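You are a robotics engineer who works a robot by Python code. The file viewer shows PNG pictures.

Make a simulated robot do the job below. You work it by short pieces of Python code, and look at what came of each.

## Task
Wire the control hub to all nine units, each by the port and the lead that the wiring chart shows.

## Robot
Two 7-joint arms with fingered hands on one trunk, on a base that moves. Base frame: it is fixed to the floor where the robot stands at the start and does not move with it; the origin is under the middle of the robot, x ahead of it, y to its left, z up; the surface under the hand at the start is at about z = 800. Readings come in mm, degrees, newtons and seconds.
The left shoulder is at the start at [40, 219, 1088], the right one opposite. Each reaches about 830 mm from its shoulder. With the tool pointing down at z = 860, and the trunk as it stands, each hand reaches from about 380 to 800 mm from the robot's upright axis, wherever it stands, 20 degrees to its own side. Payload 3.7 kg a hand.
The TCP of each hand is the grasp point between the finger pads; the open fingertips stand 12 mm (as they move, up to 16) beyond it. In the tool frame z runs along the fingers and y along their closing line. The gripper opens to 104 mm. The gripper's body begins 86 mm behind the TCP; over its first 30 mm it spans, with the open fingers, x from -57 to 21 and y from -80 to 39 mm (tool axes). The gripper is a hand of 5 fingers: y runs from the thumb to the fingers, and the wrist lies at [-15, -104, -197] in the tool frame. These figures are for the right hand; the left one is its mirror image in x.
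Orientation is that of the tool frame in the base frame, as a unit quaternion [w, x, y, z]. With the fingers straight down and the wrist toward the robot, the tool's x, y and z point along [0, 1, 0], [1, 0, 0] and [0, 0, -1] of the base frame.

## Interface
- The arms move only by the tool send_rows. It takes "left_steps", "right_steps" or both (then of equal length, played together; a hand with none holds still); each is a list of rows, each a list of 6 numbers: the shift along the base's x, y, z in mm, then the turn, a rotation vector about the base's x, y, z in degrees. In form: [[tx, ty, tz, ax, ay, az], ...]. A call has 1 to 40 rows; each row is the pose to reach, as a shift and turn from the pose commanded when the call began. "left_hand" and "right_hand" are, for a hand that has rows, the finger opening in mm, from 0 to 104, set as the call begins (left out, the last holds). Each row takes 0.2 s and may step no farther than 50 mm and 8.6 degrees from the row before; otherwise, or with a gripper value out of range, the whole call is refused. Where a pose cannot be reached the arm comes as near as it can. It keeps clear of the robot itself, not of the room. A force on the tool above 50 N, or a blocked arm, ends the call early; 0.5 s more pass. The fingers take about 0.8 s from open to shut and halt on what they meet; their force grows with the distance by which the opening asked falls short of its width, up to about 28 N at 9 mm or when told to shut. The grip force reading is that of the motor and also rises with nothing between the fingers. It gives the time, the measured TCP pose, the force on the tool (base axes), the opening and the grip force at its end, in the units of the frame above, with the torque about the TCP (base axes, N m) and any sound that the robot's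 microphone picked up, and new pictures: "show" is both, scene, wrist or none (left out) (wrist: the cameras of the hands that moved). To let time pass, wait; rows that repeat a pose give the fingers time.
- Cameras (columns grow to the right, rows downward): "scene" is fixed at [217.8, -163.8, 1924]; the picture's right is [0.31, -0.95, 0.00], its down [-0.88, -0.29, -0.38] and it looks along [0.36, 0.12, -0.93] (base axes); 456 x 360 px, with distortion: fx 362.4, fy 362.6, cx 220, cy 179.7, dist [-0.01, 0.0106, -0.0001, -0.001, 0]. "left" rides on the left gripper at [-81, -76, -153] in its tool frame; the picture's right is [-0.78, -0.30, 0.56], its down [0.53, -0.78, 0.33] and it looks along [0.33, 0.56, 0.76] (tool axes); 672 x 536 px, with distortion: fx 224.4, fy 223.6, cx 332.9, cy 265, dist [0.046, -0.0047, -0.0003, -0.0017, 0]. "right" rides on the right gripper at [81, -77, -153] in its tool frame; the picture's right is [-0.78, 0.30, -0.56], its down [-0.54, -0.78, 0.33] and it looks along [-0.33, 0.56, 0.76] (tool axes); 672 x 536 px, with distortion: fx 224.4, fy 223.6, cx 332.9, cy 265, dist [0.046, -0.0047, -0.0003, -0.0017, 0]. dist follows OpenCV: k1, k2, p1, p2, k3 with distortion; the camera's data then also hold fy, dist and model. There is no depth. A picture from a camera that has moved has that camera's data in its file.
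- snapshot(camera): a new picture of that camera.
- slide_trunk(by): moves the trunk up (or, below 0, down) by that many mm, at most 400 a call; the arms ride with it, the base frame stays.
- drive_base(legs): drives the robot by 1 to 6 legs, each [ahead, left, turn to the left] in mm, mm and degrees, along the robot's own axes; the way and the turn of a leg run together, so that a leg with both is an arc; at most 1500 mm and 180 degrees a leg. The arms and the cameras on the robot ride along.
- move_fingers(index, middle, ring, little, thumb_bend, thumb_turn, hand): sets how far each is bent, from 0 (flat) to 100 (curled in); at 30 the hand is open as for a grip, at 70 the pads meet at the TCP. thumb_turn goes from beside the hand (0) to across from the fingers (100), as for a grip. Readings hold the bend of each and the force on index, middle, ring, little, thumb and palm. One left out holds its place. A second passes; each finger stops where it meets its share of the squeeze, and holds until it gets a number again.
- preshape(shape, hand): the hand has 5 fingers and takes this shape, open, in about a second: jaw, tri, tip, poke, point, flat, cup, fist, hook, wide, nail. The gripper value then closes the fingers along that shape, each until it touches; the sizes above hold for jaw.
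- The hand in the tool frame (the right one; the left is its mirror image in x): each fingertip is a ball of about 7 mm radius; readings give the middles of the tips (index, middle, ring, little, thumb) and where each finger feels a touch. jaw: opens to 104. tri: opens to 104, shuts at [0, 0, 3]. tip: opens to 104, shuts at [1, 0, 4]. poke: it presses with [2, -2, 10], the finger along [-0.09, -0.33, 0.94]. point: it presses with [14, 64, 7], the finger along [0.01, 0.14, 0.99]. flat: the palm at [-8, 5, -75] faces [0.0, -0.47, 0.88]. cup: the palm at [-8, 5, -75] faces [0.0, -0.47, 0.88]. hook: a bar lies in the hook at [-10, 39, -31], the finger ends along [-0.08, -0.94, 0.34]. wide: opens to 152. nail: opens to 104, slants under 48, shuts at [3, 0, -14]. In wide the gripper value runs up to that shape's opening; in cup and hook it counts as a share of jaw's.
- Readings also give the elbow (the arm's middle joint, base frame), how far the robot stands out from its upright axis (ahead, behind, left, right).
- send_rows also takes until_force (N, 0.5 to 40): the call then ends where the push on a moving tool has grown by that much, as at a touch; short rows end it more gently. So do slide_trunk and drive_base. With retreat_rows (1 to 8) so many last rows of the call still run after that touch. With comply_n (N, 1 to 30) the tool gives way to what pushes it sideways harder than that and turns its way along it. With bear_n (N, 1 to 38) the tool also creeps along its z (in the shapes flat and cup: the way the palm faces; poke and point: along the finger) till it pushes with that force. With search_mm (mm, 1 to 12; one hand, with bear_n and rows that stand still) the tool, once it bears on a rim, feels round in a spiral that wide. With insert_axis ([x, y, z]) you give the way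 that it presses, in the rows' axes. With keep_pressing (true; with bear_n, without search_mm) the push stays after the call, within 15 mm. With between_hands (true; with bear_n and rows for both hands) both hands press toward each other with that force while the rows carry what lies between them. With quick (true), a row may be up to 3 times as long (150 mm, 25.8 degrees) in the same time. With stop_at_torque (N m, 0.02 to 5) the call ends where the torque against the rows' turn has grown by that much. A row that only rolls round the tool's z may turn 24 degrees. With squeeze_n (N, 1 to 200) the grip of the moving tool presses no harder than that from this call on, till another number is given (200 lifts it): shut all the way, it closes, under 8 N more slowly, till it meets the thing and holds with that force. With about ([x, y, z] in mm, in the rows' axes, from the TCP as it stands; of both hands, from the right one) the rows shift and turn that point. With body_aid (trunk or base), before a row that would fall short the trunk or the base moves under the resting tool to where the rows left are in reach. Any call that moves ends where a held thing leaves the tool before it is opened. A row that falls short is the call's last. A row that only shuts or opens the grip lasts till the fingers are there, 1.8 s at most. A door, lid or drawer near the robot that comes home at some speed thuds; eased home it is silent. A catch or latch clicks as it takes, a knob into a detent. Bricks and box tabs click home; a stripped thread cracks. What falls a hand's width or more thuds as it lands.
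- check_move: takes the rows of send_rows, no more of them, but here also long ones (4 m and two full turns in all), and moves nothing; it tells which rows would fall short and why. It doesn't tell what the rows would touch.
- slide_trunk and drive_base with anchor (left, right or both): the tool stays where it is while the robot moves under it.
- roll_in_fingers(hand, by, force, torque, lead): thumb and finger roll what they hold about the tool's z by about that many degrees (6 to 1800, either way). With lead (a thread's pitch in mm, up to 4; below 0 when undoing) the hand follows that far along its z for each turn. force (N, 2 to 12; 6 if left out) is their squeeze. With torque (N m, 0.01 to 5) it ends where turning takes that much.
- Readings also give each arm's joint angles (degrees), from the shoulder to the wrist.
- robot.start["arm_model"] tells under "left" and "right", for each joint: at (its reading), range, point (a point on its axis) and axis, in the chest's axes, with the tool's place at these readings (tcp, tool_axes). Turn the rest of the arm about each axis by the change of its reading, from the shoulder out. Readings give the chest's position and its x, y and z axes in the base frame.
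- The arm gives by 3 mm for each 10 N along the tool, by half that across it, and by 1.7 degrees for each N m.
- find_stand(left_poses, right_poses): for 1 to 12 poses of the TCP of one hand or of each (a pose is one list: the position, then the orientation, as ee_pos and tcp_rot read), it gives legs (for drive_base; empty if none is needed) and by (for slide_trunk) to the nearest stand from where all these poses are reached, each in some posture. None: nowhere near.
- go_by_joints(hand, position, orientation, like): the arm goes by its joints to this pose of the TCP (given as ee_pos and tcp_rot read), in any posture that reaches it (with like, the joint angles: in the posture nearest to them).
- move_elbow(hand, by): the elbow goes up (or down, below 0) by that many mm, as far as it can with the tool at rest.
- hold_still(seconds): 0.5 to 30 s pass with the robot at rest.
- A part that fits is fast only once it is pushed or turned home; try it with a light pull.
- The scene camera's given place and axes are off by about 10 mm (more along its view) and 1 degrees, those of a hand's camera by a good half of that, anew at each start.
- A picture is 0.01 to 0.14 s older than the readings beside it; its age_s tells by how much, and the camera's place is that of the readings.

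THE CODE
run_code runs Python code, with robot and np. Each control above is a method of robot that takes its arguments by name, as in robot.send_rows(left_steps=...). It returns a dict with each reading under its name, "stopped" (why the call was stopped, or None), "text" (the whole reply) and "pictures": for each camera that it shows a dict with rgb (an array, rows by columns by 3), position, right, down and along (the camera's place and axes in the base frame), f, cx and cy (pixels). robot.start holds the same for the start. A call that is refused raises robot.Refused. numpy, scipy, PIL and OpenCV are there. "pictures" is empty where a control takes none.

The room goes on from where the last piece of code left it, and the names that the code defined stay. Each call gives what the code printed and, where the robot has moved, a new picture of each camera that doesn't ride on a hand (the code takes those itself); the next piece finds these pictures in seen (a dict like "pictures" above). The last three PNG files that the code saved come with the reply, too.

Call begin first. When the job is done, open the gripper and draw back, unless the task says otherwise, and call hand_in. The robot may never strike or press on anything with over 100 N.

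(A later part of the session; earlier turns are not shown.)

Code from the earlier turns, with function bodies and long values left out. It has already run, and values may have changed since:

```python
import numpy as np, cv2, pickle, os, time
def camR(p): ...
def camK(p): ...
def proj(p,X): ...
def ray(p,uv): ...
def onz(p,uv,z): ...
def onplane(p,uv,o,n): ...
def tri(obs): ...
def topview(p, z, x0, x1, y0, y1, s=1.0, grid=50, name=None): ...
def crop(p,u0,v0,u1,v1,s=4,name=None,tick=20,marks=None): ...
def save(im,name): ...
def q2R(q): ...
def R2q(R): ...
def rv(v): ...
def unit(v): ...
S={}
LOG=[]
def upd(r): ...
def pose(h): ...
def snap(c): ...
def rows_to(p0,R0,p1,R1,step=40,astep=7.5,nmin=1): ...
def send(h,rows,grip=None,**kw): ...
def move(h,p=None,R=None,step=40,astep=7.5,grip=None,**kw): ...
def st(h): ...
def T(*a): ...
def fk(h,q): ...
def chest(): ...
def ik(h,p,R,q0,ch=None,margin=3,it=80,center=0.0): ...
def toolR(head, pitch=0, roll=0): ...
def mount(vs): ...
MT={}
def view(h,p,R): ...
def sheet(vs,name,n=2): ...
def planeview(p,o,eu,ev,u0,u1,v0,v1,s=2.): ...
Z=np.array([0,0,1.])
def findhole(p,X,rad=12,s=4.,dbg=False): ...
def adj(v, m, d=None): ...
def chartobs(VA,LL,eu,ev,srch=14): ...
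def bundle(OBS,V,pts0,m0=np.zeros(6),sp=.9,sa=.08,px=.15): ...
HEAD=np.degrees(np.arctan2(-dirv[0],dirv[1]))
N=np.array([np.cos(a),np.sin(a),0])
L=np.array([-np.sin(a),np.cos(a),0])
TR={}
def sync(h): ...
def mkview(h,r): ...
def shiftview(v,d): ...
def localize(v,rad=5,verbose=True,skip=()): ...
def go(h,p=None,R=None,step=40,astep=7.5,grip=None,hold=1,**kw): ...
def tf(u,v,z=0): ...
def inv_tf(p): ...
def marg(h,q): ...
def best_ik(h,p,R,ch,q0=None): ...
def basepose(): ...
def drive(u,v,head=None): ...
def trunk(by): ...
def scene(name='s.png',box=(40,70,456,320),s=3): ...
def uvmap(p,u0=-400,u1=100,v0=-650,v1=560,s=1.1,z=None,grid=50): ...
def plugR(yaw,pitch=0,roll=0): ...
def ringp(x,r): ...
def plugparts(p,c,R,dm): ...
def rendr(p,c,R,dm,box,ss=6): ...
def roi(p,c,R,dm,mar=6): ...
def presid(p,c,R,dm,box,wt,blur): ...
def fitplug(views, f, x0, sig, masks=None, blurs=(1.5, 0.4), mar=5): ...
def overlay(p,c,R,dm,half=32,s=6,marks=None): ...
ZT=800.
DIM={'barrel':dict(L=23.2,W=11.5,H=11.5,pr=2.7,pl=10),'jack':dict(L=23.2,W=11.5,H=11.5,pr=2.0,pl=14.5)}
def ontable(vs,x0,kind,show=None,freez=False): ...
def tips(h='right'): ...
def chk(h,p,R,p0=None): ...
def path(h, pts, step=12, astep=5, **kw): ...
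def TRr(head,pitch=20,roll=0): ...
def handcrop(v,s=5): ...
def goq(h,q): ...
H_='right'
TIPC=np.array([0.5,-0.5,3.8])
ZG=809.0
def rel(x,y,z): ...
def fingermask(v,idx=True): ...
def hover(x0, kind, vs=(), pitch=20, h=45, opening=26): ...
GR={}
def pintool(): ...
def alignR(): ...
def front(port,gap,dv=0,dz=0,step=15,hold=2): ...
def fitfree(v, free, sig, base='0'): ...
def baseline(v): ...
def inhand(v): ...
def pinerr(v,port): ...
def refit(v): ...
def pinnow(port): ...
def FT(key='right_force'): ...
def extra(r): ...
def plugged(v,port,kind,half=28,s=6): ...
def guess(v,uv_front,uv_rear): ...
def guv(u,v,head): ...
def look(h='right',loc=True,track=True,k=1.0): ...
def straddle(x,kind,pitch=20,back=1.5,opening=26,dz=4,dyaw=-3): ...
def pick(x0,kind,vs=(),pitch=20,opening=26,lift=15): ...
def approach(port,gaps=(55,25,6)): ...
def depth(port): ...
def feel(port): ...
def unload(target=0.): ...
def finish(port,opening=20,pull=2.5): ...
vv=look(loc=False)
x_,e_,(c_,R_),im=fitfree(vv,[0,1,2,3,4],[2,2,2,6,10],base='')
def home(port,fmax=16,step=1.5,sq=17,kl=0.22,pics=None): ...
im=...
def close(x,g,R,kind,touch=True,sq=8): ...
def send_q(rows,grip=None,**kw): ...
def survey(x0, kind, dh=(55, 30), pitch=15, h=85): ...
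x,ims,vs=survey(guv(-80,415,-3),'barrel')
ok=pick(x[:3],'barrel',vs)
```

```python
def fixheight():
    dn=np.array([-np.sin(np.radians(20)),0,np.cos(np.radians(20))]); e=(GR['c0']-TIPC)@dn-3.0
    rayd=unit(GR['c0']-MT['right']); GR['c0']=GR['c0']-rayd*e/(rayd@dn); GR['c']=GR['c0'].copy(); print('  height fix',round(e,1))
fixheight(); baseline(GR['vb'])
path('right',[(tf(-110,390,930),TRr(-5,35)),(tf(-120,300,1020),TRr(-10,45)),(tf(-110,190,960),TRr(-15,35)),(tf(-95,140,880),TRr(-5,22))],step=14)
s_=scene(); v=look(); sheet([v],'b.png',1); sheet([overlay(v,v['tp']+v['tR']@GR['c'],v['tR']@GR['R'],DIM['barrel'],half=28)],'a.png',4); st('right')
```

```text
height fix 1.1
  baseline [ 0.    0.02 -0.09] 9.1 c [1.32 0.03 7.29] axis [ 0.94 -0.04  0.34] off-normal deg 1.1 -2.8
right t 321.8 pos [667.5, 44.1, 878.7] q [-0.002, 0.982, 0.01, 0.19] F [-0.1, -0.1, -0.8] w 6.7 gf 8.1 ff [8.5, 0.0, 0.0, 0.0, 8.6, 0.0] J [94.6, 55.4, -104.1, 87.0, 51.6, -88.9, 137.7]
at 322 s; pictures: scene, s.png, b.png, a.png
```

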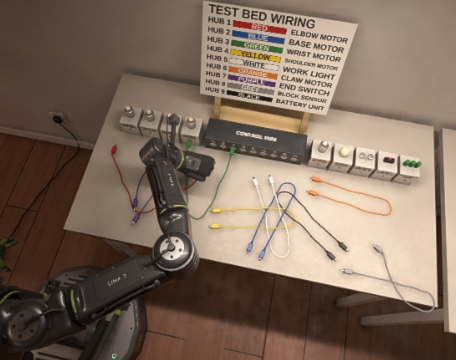

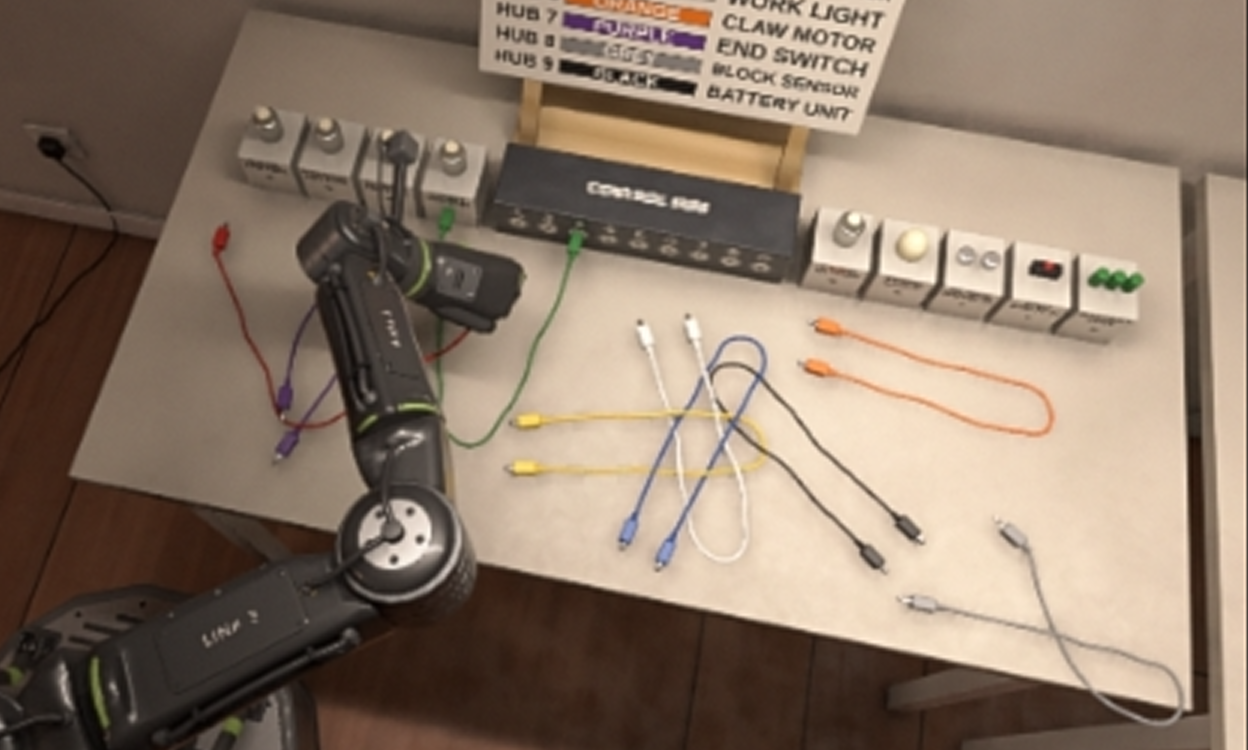

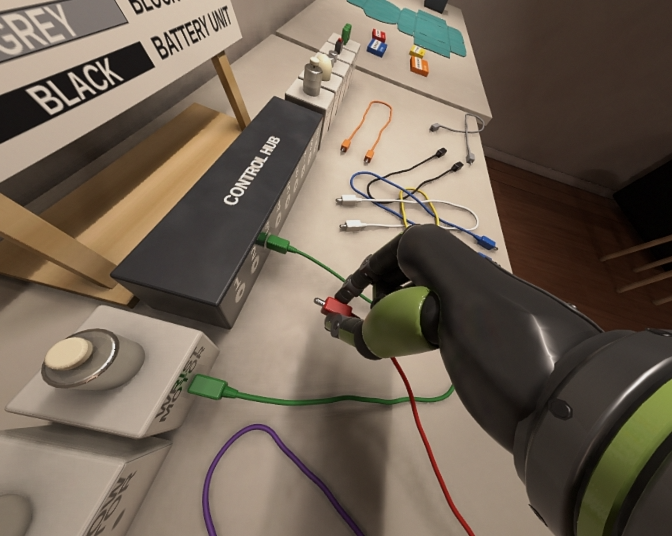

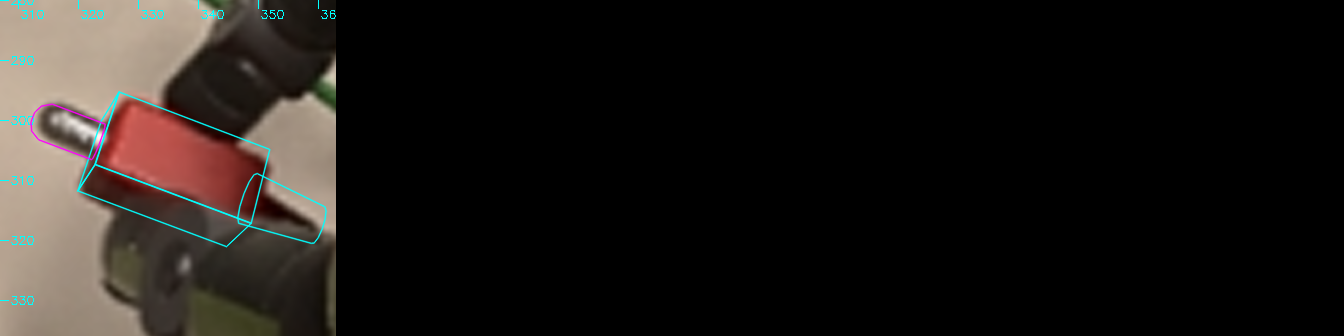

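```python
def free4(v):
    x,e,_,im=fitfree(v,[0,1,3,4],[2,2,6,15]); return x,e
print('base',free4(GR['vb']))
go('right',tf(-80,140,850),TRr(-3,20),step=10); v=look(); print('now',free4(v),tips()); ims=[handcrop(GR['vb'],3.7),handcrop(v,3.7)]
def reseat(u,v_,head=-3):
    R=TRr(head,20); go(H_,tf(u,v_,ZG+8)-R@TIPC,R,step=10)
    r=send_q([[0,0,-i*.8,0,0,0] for i in range(1,18)],until_force=3.0); v=look(); print('  reseat z',(v['tp']+v['tR']@TIPC)[2],FT(),r['stopped'] is not None)
    return v
v=reseat(-75,140); ims.append(handcrop(v,3.7))
go('right',TR['right'][0]+Z*28,None,step=7,hold=2); v=look(); ims.append(handcrop(v,3.7)); print('after',free4(v),tips())
sheet(ims,'a.png',4)
```

```text
base (array([  0.03,   0.07,  -7.68, -16.67]), np.float64(9.18179640840125))
now (array([ 0.01,  1.48, -8.39, -5.85]), np.float64(11.992084658370572)) (array([1.8, 9.1, 4. ]), array([  1. , -11.4,   2.9]))
  reseat z 810.3654363364691 [0.86 0.51 0.4 ] True
after (array([-0.07,  1.4 , -3.57, -4.11]), np.float64(14.295428409902094)) (array([ 1.4, 11.5,  4.2]), array([ -0.2, -11.6,   2.7]))
at 330 s; pictures: scene, a.png
```

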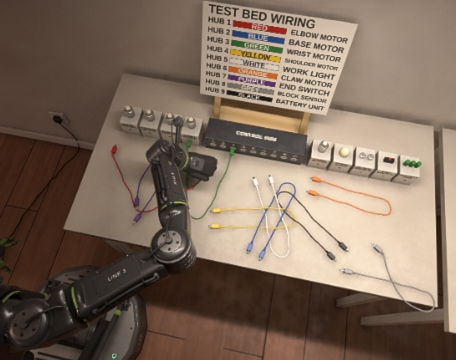

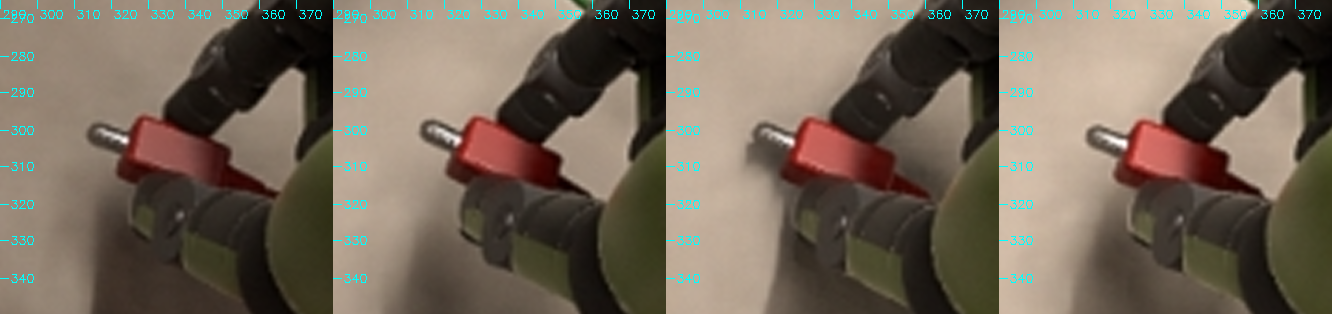

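```python
def ovh(v): return overlay(v,v['tp']+v['tR']@GR['c'],v['tR']@GR['R'],DIM[GR['kind']],half=28)
ims=approach('h1',(50,22,6)); print(tips(), GR['R'][:,0])
e,r=feel('h1')
vv=look(loc=False); ims.append(ovh(vv)); sheet(ims,'a.png',4)
```

```text
refit [-0.24  1.49 -4.17] 13.9
  gap 50 pin [-49.37   0.48  -0.11] F [0.35 0.26 0.18]
  refit [-0.28  1.63 -5.02] 14.9
  gap 22 pin [-21.05  -0.25   0.41] F [ 0.67  0.32 -0.09]
  gap 6 pin [-5.82 -0.29 -0.3 ] F [-0.1   0.18 -0.22]
(array([ 1.4, 11.5,  4.2]), array([ -0.2, -11.6,   2.7])) [0.94 0.04 0.34]
  stopped: stopped in row 12 (right hand): the force on the tool changed by as much as was asked; the commanded pose now lies on the row's line, as far along as the tool got
  felt [ 6.49 -1.13  0.6 ] [-2.43  0.78 -0.6 ] []
at 341 s; pictures: scene, a.png
```

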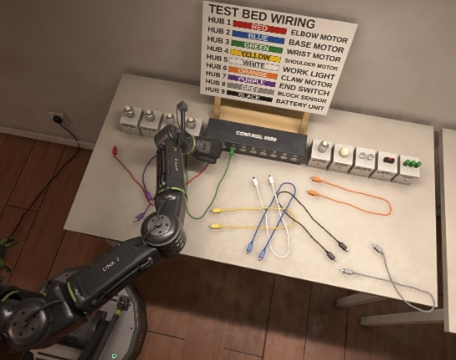

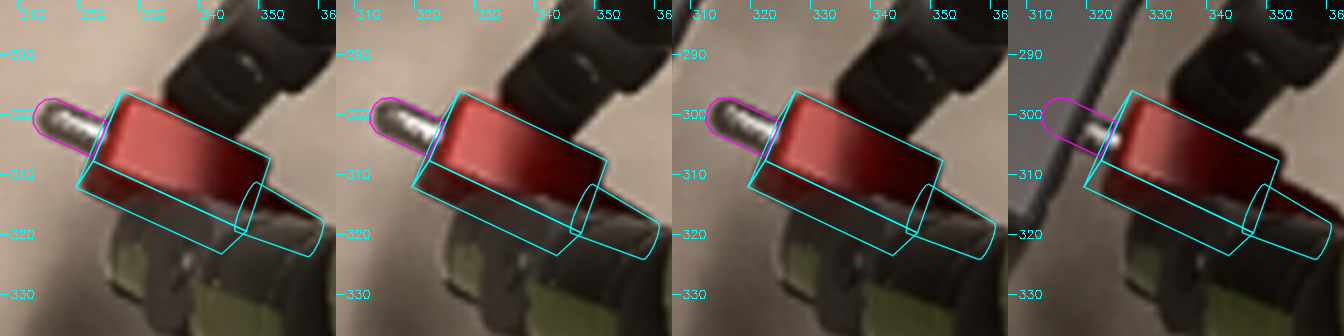

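```python
def home(port,fmax=19,step=1.5,sq=19,kl=0.3,pics=None):
    snapd=False;n=0; pl=DIM[GR['kind']]['pl']; log=[]
    send(H_,[[0]*6]*3,0,squeeze_n=sq); ims=[]
    for i in range(26):
        F=FT('right_mean force')
        el=F[1]-kl*(F[0]-2.0); lv=float(np.clip(el*0.4,-.3,.8)); lz=float(np.clip(F[2]*.1,-.2,.2))*(abs(F[2])>1.5)
        if snapd: lv=0
        r=send(H_,[np.r_[N*step+L*lv+Z*lz,0,0,0]]*3); F=FT('right_mean force'); ex=extra(r)
        v=look(loc=False); e=(pinerr(v,port)*2+pinnow(port))/3; ti,tt=tips()
        ims.append(crop(v,305,280,365,335,2.7,tick=0))
        log.append('%.1f:%.1f(%.1f,%.1f|%.1f)%s'%(e[0],-F[0],F[1],F[2],tt[0]-ti[0],ex if ex else ''))
        if any('snap' in x or 'click' in x for x in ex): snapd=True
        if snapd: n+=1
        if (snapd and (F[0]<-11 or n>2)) or F[0]<-fmax or r['stopped'] or e[0]>pl+7: break
    print('  home',' '.join(log),'| lat',e[1:])
    if pics or not snapd: sheet(ims,'h.png',8)
    return snapd
ok=home('h1',pics=True)
if ok:
    va,im=finish('h1'); sheet([im],'a.png',4)
    go('right',tf(-170,330,960),TRr(60,15)); vb=look(); 
    sheet([uvmap(vb,-380,20,100,540,1.5),uvmap(scene(None),-380,20,100,540,1.5)],'b.png')
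```

```text
home 6.4:4.5(-0.9,0.7|-2.5) 6.5:6.0(-0.4,0.6|-2.2) 7.2:8.6(-1.1,0.3|-2.2) 8.3:9.6(-1.6,0.9|-2.2) 9.7:10.6(-2.0,1.2|-1.5) 11.6:8.2(-1.5,0.7|0.3)['heard: snap'] 11.5:10.0(-2.0,0.5|0.3) 12.9:13.2(-1.6,0.1|-1.2) | lat [0.74 0.29]
  unloaded [-0.23 -0.02 -0.06] [10.11  0.9  -1.2 ]
  pull [ 1.75 -0.14  0.48] [10.34  0.85 -1.2 ]
  open 19.5 [0.1, 0.0, 0.0, 0.0, 0.0, 0.1] [-0.71 -0.02  0.29] []
at 365 s; pictures: scene, h.png, a.png, b.png
```

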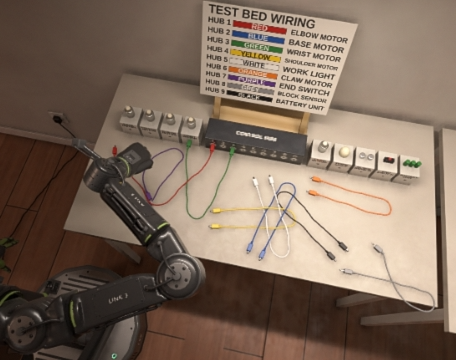

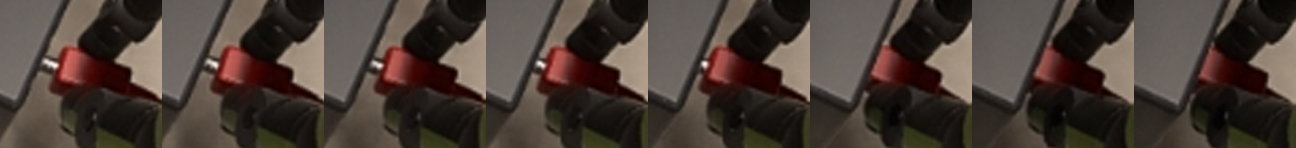

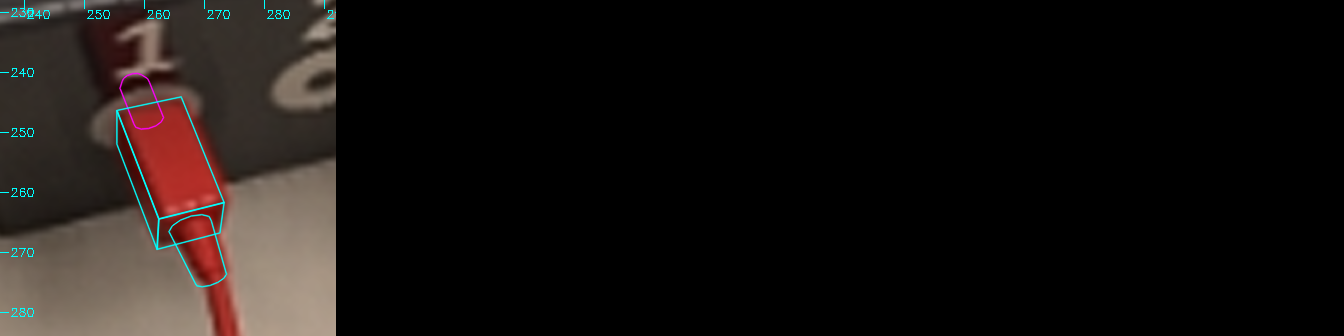

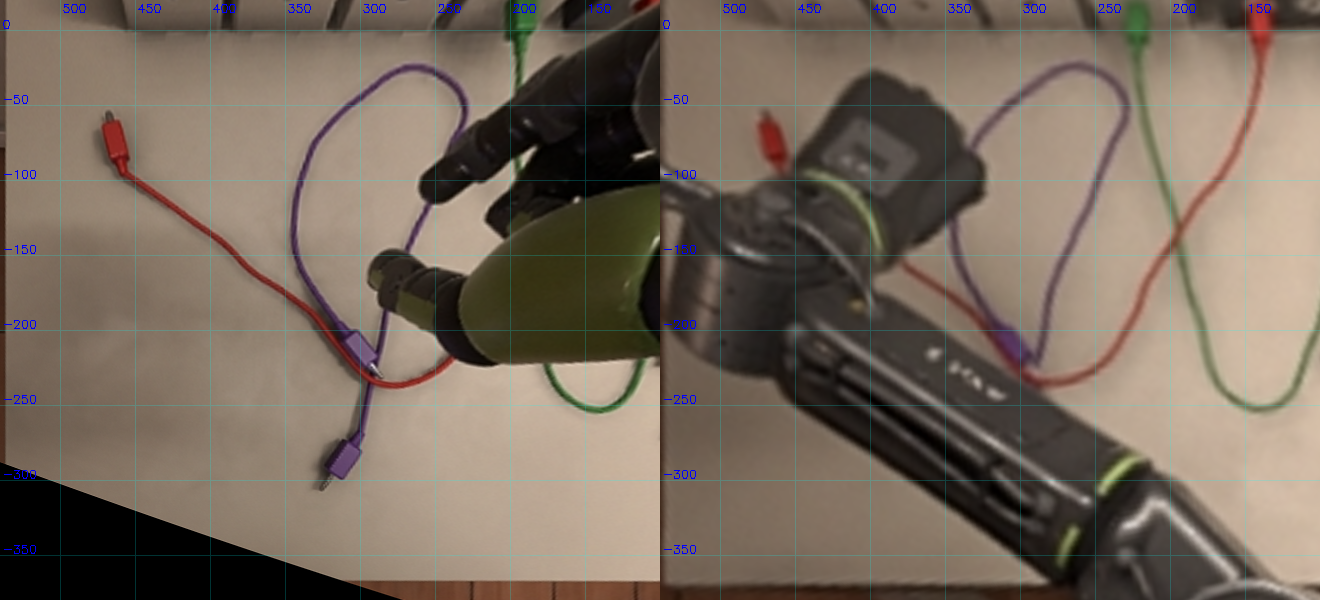

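```python
def pick(x0,kind,vs=(),pitch=20,opening=26,lift=15,sq=8):
    x,ims,v=hover(x0,kind,vs,pitch,opening=opening)
    if np.linalg.norm(x[:2]-np.array(x0[:2]))>6 or abs(x[2]-x0[2])>12: print('  fit far from the guess'); sheet(ims,'p.png',4); return False
    g,R,im=straddle(x,kind,pitch,opening=opening); ims=[ims[-1],im]
    if max(S['right_finger forces'])>1: sheet(ims,'p.png',4); return False
    im=close(x,g,R,kind,sq=sq)
    if im is None: sheet(ims,'p.png',4); return False
    ims.append(im); fixheight()
    go(H_,TR[H_][0]+Z*lift,None,step=6,hold=1); v=look(k=.5); ims.append(baseline(v)); sheet(ims,'p.png',4)
    return S['right_finger forces'][0]>4
x,ims,vs=survey(guv(-72,465,10),'barrel'); sheet(ims,'a.png',4)
print(best_ik('right',[x[0],x[1],812],toolR(x[2]-3,20),chest(),S['right_joint angles'])[:2])
ok=pick(x[:3],'barrel',vs); print(ok); st('right')
```

```text
plug [646.88 366.93  21.99 805.75] err 5.9
(np.float64(9.958478351816353), array([  73.05,   17.55,  -84.91,   81.43,   36.3 , -105.04,  143.11]))
  plug [647.34 366.79  21.52 805.08] err 6.6
  straddle: plug moved by [-0.79  0.66] err 9.7 hand off [ 0.11  0.1  -1.35] ff [0.0, 0.0, 0.0, 0.0, 0.0, 0.1]
  touch z 811.3 ff [0.1, 0.1, 0.1, 0.0, 0.0, 0.0]
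  closed w 7.4 ff [8.2, 0.1, 0.0, 0.0, 8.1, 0.0] plug [646.31 366.58  21.12] in tool [-1.13 -0.08  8.82] [ 0.94 -0.04  0.35] err 10.5 tips (array([ 1. , 10.4,  4.1]), array([ -0.2, -13. ,   2.3]))
  height fix 2.3
  baseline [ 0.15  0.22 -0.34] 11.2 c [ 0.05 -1.28  6.83] axis [ 0.94 -0.04  0.35] off-normal deg 2.2 -3.1
True
right t 378.4 pos [645.4, 364.8, 826.4] q [-0.029, 0.971, 0.16, 0.173] F [0.7, -0.5, -0.1] w 7.4 gf 7.8 ff [8.2, 0.0, 0.0, 0.0, 8.0, 0.0] J [85.8, 18.0, -100.6, 83.5, 51.4, -98.8, 151.6]
at 378 s; pictures: scene, a.png, p.png
```

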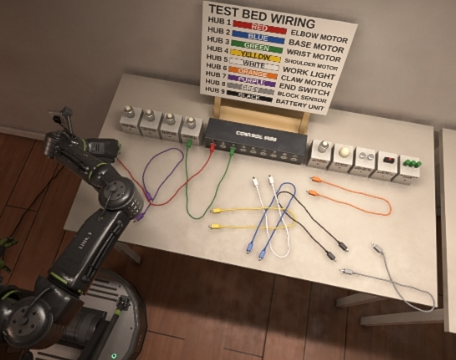

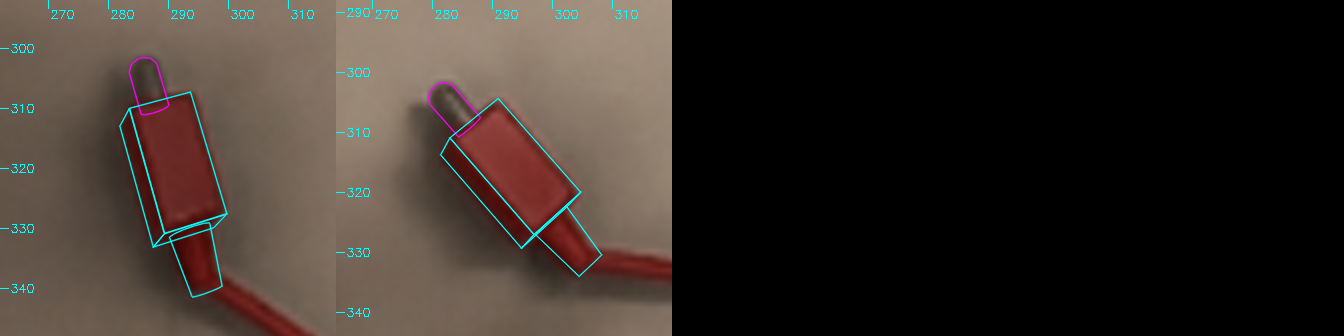

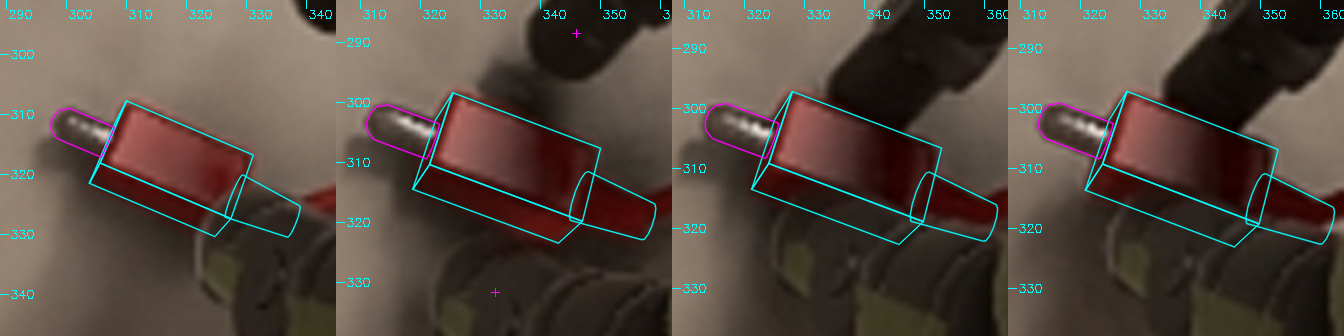

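```python
path('right',[(tf(-130,440,930),TRr(20,35)),(tf(-170,370,1020),TRr(15,45)),(tf(-150,290,960),TRr(0,35)),(tf(-100,284,875),TRr(-3,22))],step=14)
s_=scene(); 
ims=approach('elbow',(55,22,6)); print(tips(), GR['R'][:,0])
e,r=feel('elbow')
vv=look(loc=False); ims.append(ovh(vv)); sheet(ims,'a.png',4)
```

```text
refit [ 1.26 -0.08  0.84] 11.7
  gap 55 pin [-52.71  -1.71  -2.42] F [0.01 0.53 0.16]
  refit [ 1.64 -0.09  1.97] 14.0
  gap 22 pin [-21.83   1.57   0.62] F [ 0.26 -0.12  0.5 ]
  gap 6 pin [-5.74  1.06  0.54] F [ 0.29 -0.3   0.34]
(array([ 1. , 10.4,  4.1]), array([ -0.2, -13. ,   2.3])) [ 0.94 -0.07  0.35]
  stopped: stopped in row 13 (right hand): the force on the tool changed by as much as was asked; the commanded pose now lies on the row's line, as far along as the tool got
  felt [ 6.64 -0.65  2.25] [-1.56 -0.43  0.2 ] []
at 394 s; pictures: scene, s.png, a.png
```

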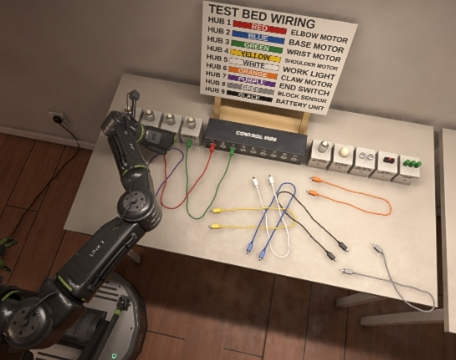

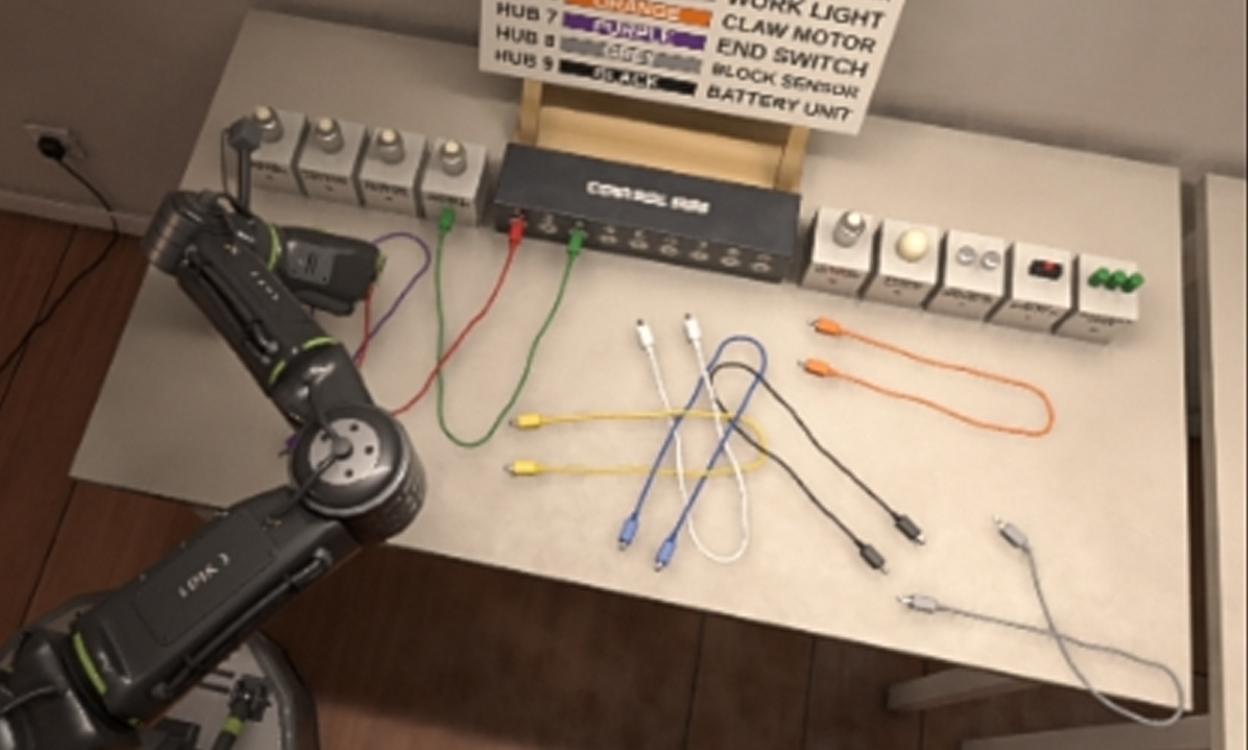

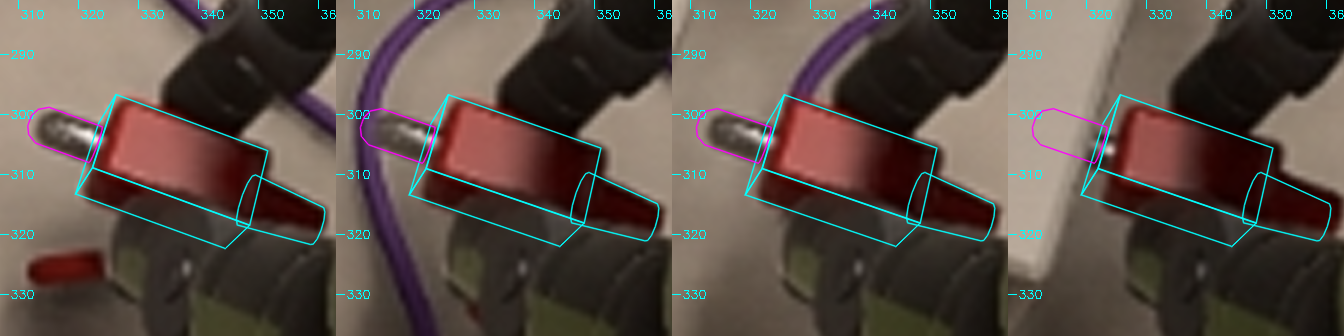

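```python
ok=home('elbow',pics=False)
if ok:
    va,im=finish('elbow'); sheet([im],'a.png',4)
    go('right',tf(-200,230,930),TRr(75,15)); vb=look(); 
    sheet([uvmap(va,-380,20,100,540,1.5),uvmap(vb,-380,20,100,540,1.5)],'b.png')
```

```text
home 6.4:4.6(-0.9,0.2|-3.1) 6.3:6.6(-1.5,0.3|-3.1) 6.7:8.3(-1.6,1.0|-3.1) 7.8:10.0(-1.7,0.9|-1.1) 9.4:12.2(-1.8,1.9|0.5) 12.5:11.5(-2.7,1.1|0.6)['heard: snap'] | lat [ 2.95 -0.93]
  unloaded [ 0.23 -0.14 -0.15] [10.05  1.61 -0.5 ]
  pull [ 2.02 -0.26  0.51] [ 9.82  1.75 -0.59]
  open 19.7 [0.0, 0.0, 0.0, 0.1, 0.0, 0.1] [-0.41 -0.31 -0.12] []
at 417 s; pictures: scene, a.png, b.png
```

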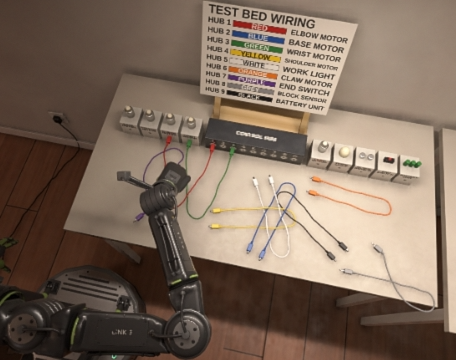

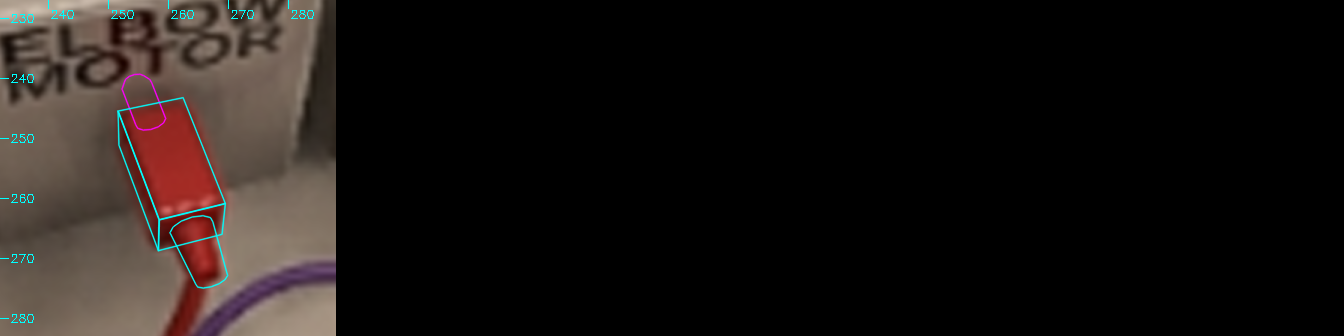

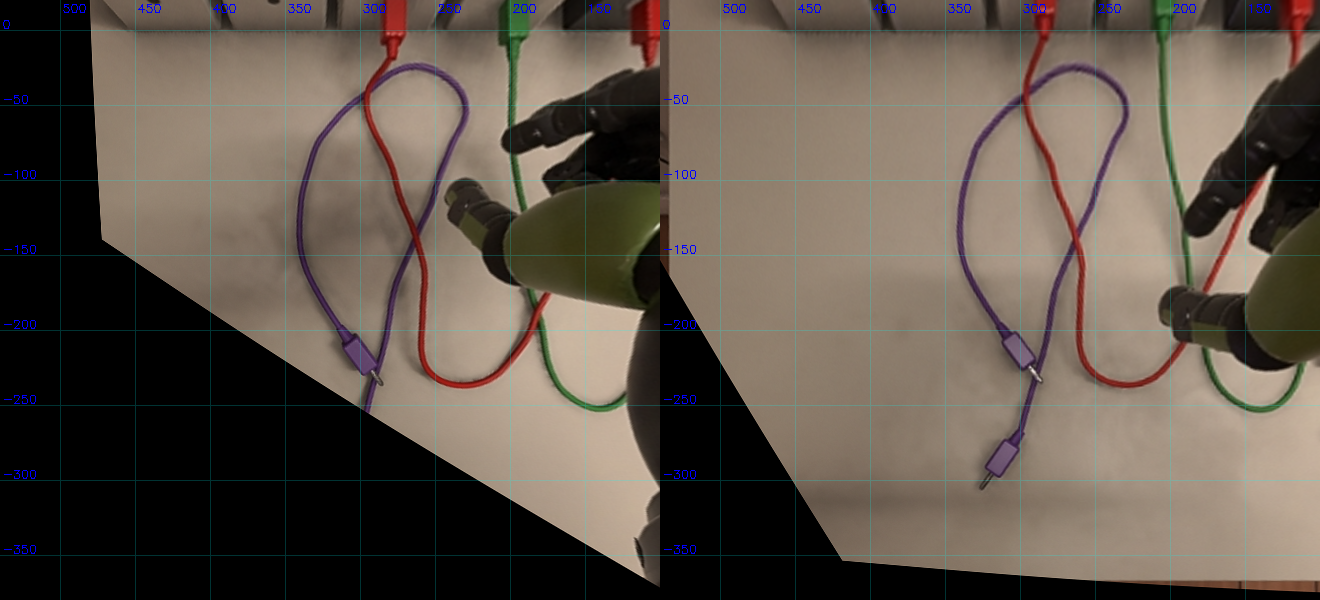

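```python
go('right',tf(-220,250,950),TRr(90,15))
drive(-720,420)
x,ims,vs=survey(guv(-286,311,150),'jack'); sheet(ims,'a.png',4)
ok=pick(x[:3],'jack',vs,sq=11); print(ok); st('right')
```

```text
base [-729.32  415.24] 6.6
  plug [456.54 193.56 152.81 806.05] err 4.9
  plug [456.52 193.8  152.39 805.65] err 4.8
  straddle: plug moved by [-0.3  -0.49] err 4.5 hand off [-1.01 -1.49 -0.2 ] ff [0.0, 0.1, 0.0, 0.0, 0.0, 0.0]
  touch z 809.1 ff [0.0, 0.0, 0.0, 0.0, 1.2, 0.0]
  closed w 9.9 ff [9.4, 0.0, 0.1, 0.1, 9.4, 0.1] plug [455.4  191.84 156.5 ] in tool [ 0.34 -2.17  7.43] [ 0.93 -0.13  0.34] err 5.0 tips (array([ 1.4, 10.1,  4. ]), array([  0.4, -13. ,   2.1]))
  height fix 0.5
  baseline [-0.01 -0.76 -3.43] 5.5 c [ 0.63 -1.55  7.05] axis [ 0.94 -0.07  0.34] off-normal deg -0.0 -3.1
True
right t 433.4 pos [460.0, 194.0, 827.2] q [-0.166, 0.261, 0.95, 0.049] F [-0.1, 0.4, -0.3] w 9.9 gf 10.9 ff [9.4, 0.0, 0.1, 0.0, 9.4, 0.0] J [81.1, 50.9, -95.1, 102.0, 106.1, -43.1, -6.4]
at 433 s; pictures: scene, a.png, p.png
```

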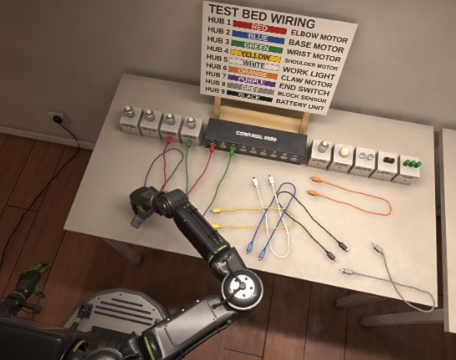

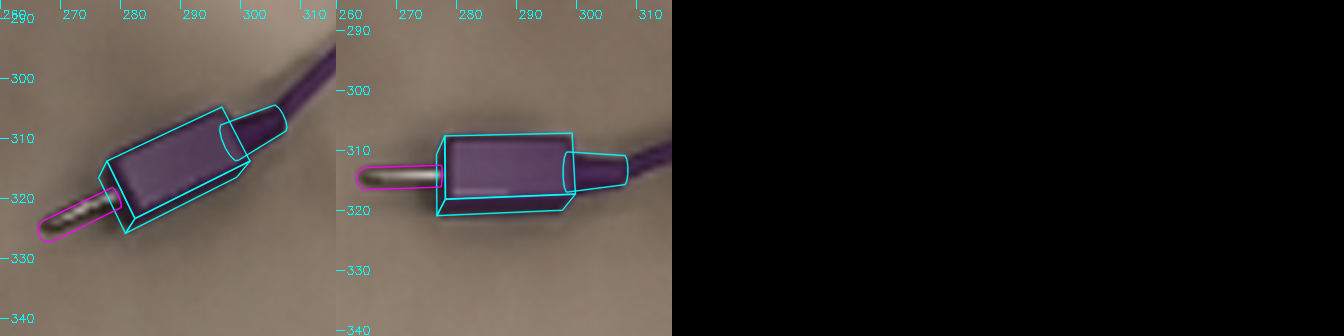

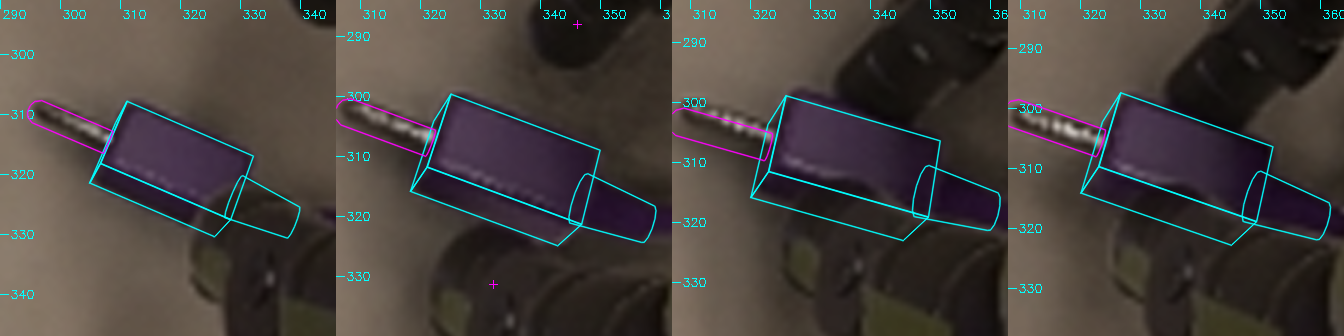

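```python
for p,R in [(tf(-300,400,900),TRr(130,30)),(tf(-280,440,1020),TRr(100,40)),(tf(-250,420,1200),TRr(75,55)),(tf(-250,380,1400),TRr(65,60))]:
    print(best_ik('right',p,R,chest(),S['right_joint angles'])[:2])
ok=path('right',[(tf(-300,400,900),TRr(130,30)),(tf(-280,440,1020),TRr(100,40))],step=10,until_force=3)
ims=[crop(scene(None),40,80,280,280,2.7,tick=0)]; v1=look(loc=False,track=False)
if ok: ok=path('right',[(tf(-250,420,1200),TRr(75,55))],step=10,until_force=3)
ims.append(crop(scene(None),40,80,280,280,2.7,tick=0)); v2=look(loc=False,track=False)
sheet(ims,'a.png'); sheet([v1,v2],'b.png'); st('right')
```

```text
(np.float64(34.599420533144425), array([ 71.  ,  42.79, -72.93, 109.4 ,  87.28, -52.74,  31.37]))
(np.float64(25.560829167010525), array([ 87.87,  39.74, -75.18, 118.44,  68.41, -57.  ,  88.05]))
(np.float64(29.968170590220367), array([106.42,  37.65, -68.3 , 114.03,  68.86, -70.45, 117.63]))
(np.float64(33.4605732595858), array([129.66,  30.18, -66.31,  85.68,  82.06, -81.54, 110.1 ]))
right t 452.1 pos [477.9, 305.8, 1199.0] q [-0.302, 0.673, 0.58, 0.346] F [-0.1, -0.5, -0.4] w 9.9 gf 11.1 ff [9.4, 0.1, 0.1, 0.0, 9.4, 0.0] J [117.3, 39.9, -81.1, 114.5, 73.2, -62.1, 121.1]
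at 454 s; pictures: scene, a.png, b.png
```

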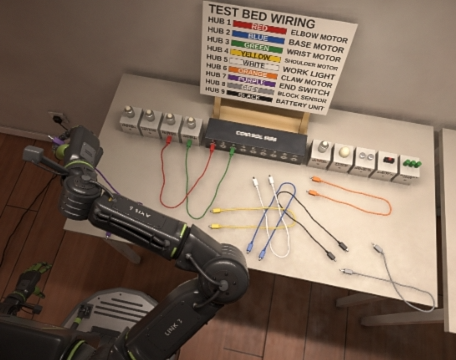

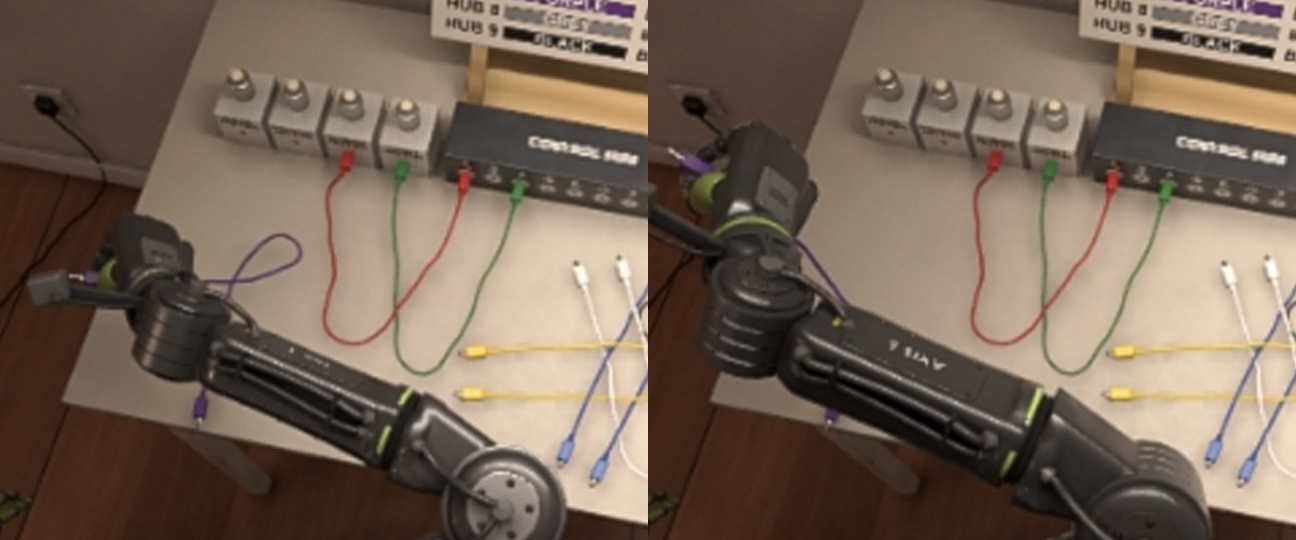

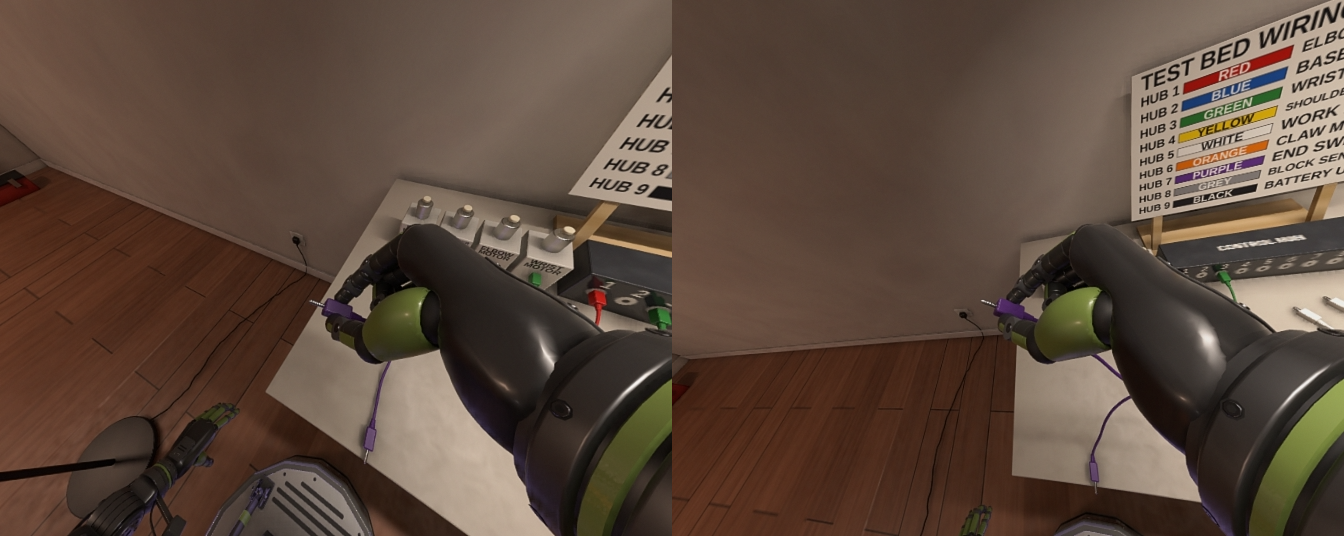

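```python
ok=path('right',[(tf(-300,410,1300),TRr(70,60)),(tf(-300,400,1400),TRr(70,60))],step=8)
ok=path('right',[(tf(-290,170,1400),TRr(70,60))],step=6)
upd(robot.hold_still(seconds=3))
s_=scene(box=(40,80,330,300),s=2.5); v2=look(loc=False,track=False); sheet([v2],'b.png',1); st('right')
```

```text
right t 472.8 pos [466.5, 51.9, 1399.8] q [-0.311, 0.679, 0.538, 0.391] F [-1.0, -0.5, -0.4] w 8.6 gf 11.1 ff [9.2, 0.0, 0.0, 0.0, 9.1, 0.1] J [131.5, 57.4, -64.7, 83.9, 102.2, -84.4, 81.5]
at 474 s; pictures: scene, s.png, b.png
```

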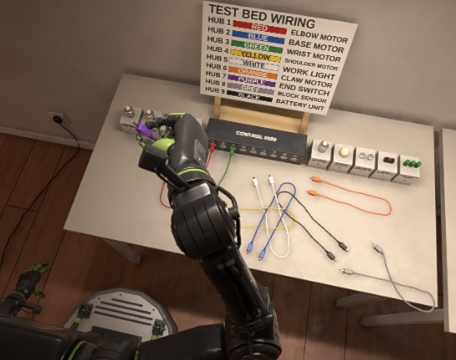

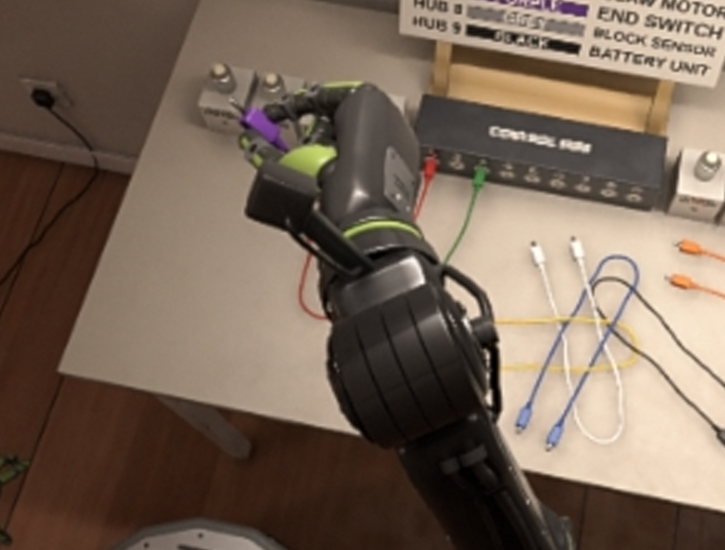

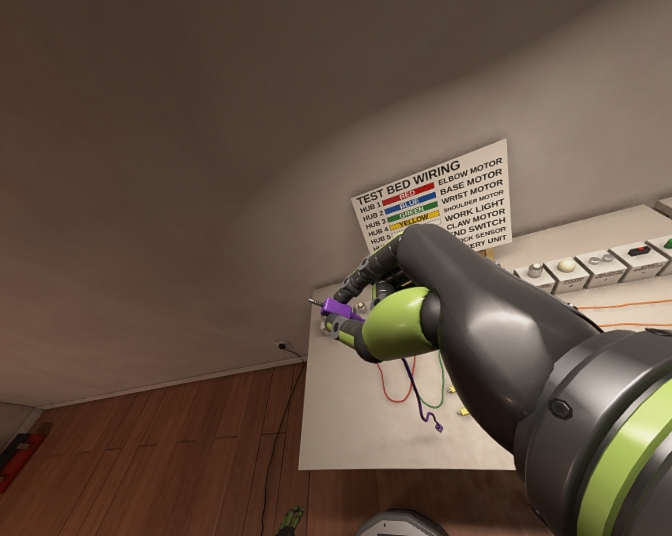

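```python
print(inv_tf(onz(v2,(439,428),870)))
ok=path('right',[(tf(-290,175,1345),TRr(70,60)),(tf(-290,240,1290),None),(tf(-290,330,1190),TRr(75,55))],step=8)
v1=look(loc=False,track=False)
ok=path('right',[(tf(-295,420,1080),TRr(80,45)),(tf(-300,480,980),TRr(85,35))],step=8)
v2=look(loc=False,track=False); sheet([v1,v2],'b.png'); s_=scene(box=(40,80,330,300),s=2.5)
```

```text
[-306.38  140.55  870.  ]
at 494 s; pictures: scene, b.png, s.png
```

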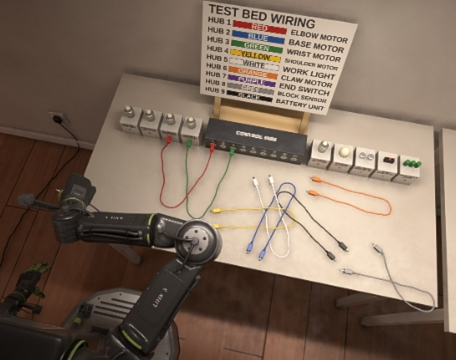

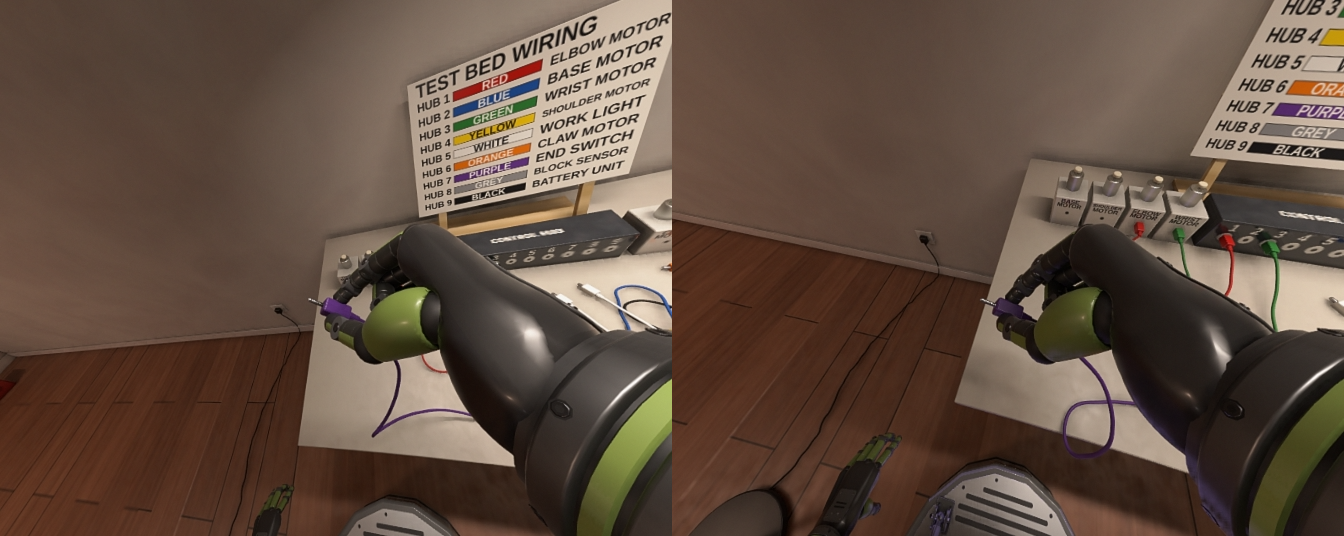

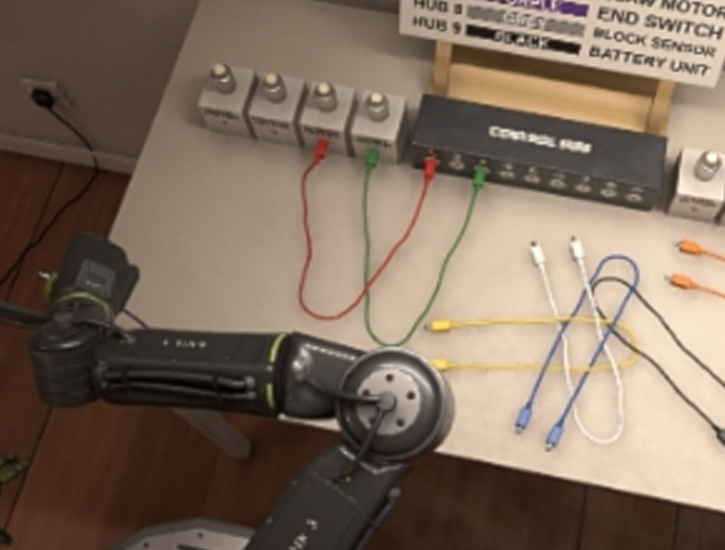

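```python
def putdown(u,v_,head,opening=24):
    R=TRr(head,20); path(H_,[(tf(u,v_,ZG+9)-R@TIPC,R)],step=8); look()
    go(H_,tf(u,v_,ZG+5)-R@TIPC,R,step=4)
    r=send_q([[0,0,-i*.8,0,0,0] for i in range(1,14)],until_force=2.0); v=look(); print('  put z',(v['tp']+v['tR']@TIPC)[2]); return v
def release(opening=24,up=30):
    send(H_,[[0]*6]*3,opening); go(H_,TR[H_][0]+Z*up,None,step=10,hold=0)
ok=path('right',[(tf(-265,505,880),TRr(75,25))],step=8)
v1=putdown(-255,500,70); s_=scene(box=(40,80,330,300),s=2.5); sheet([v1],'b.png',1)
```

```text
put z 809.6282579741156
at 504 s; pictures: scene, s.png, b.png
```

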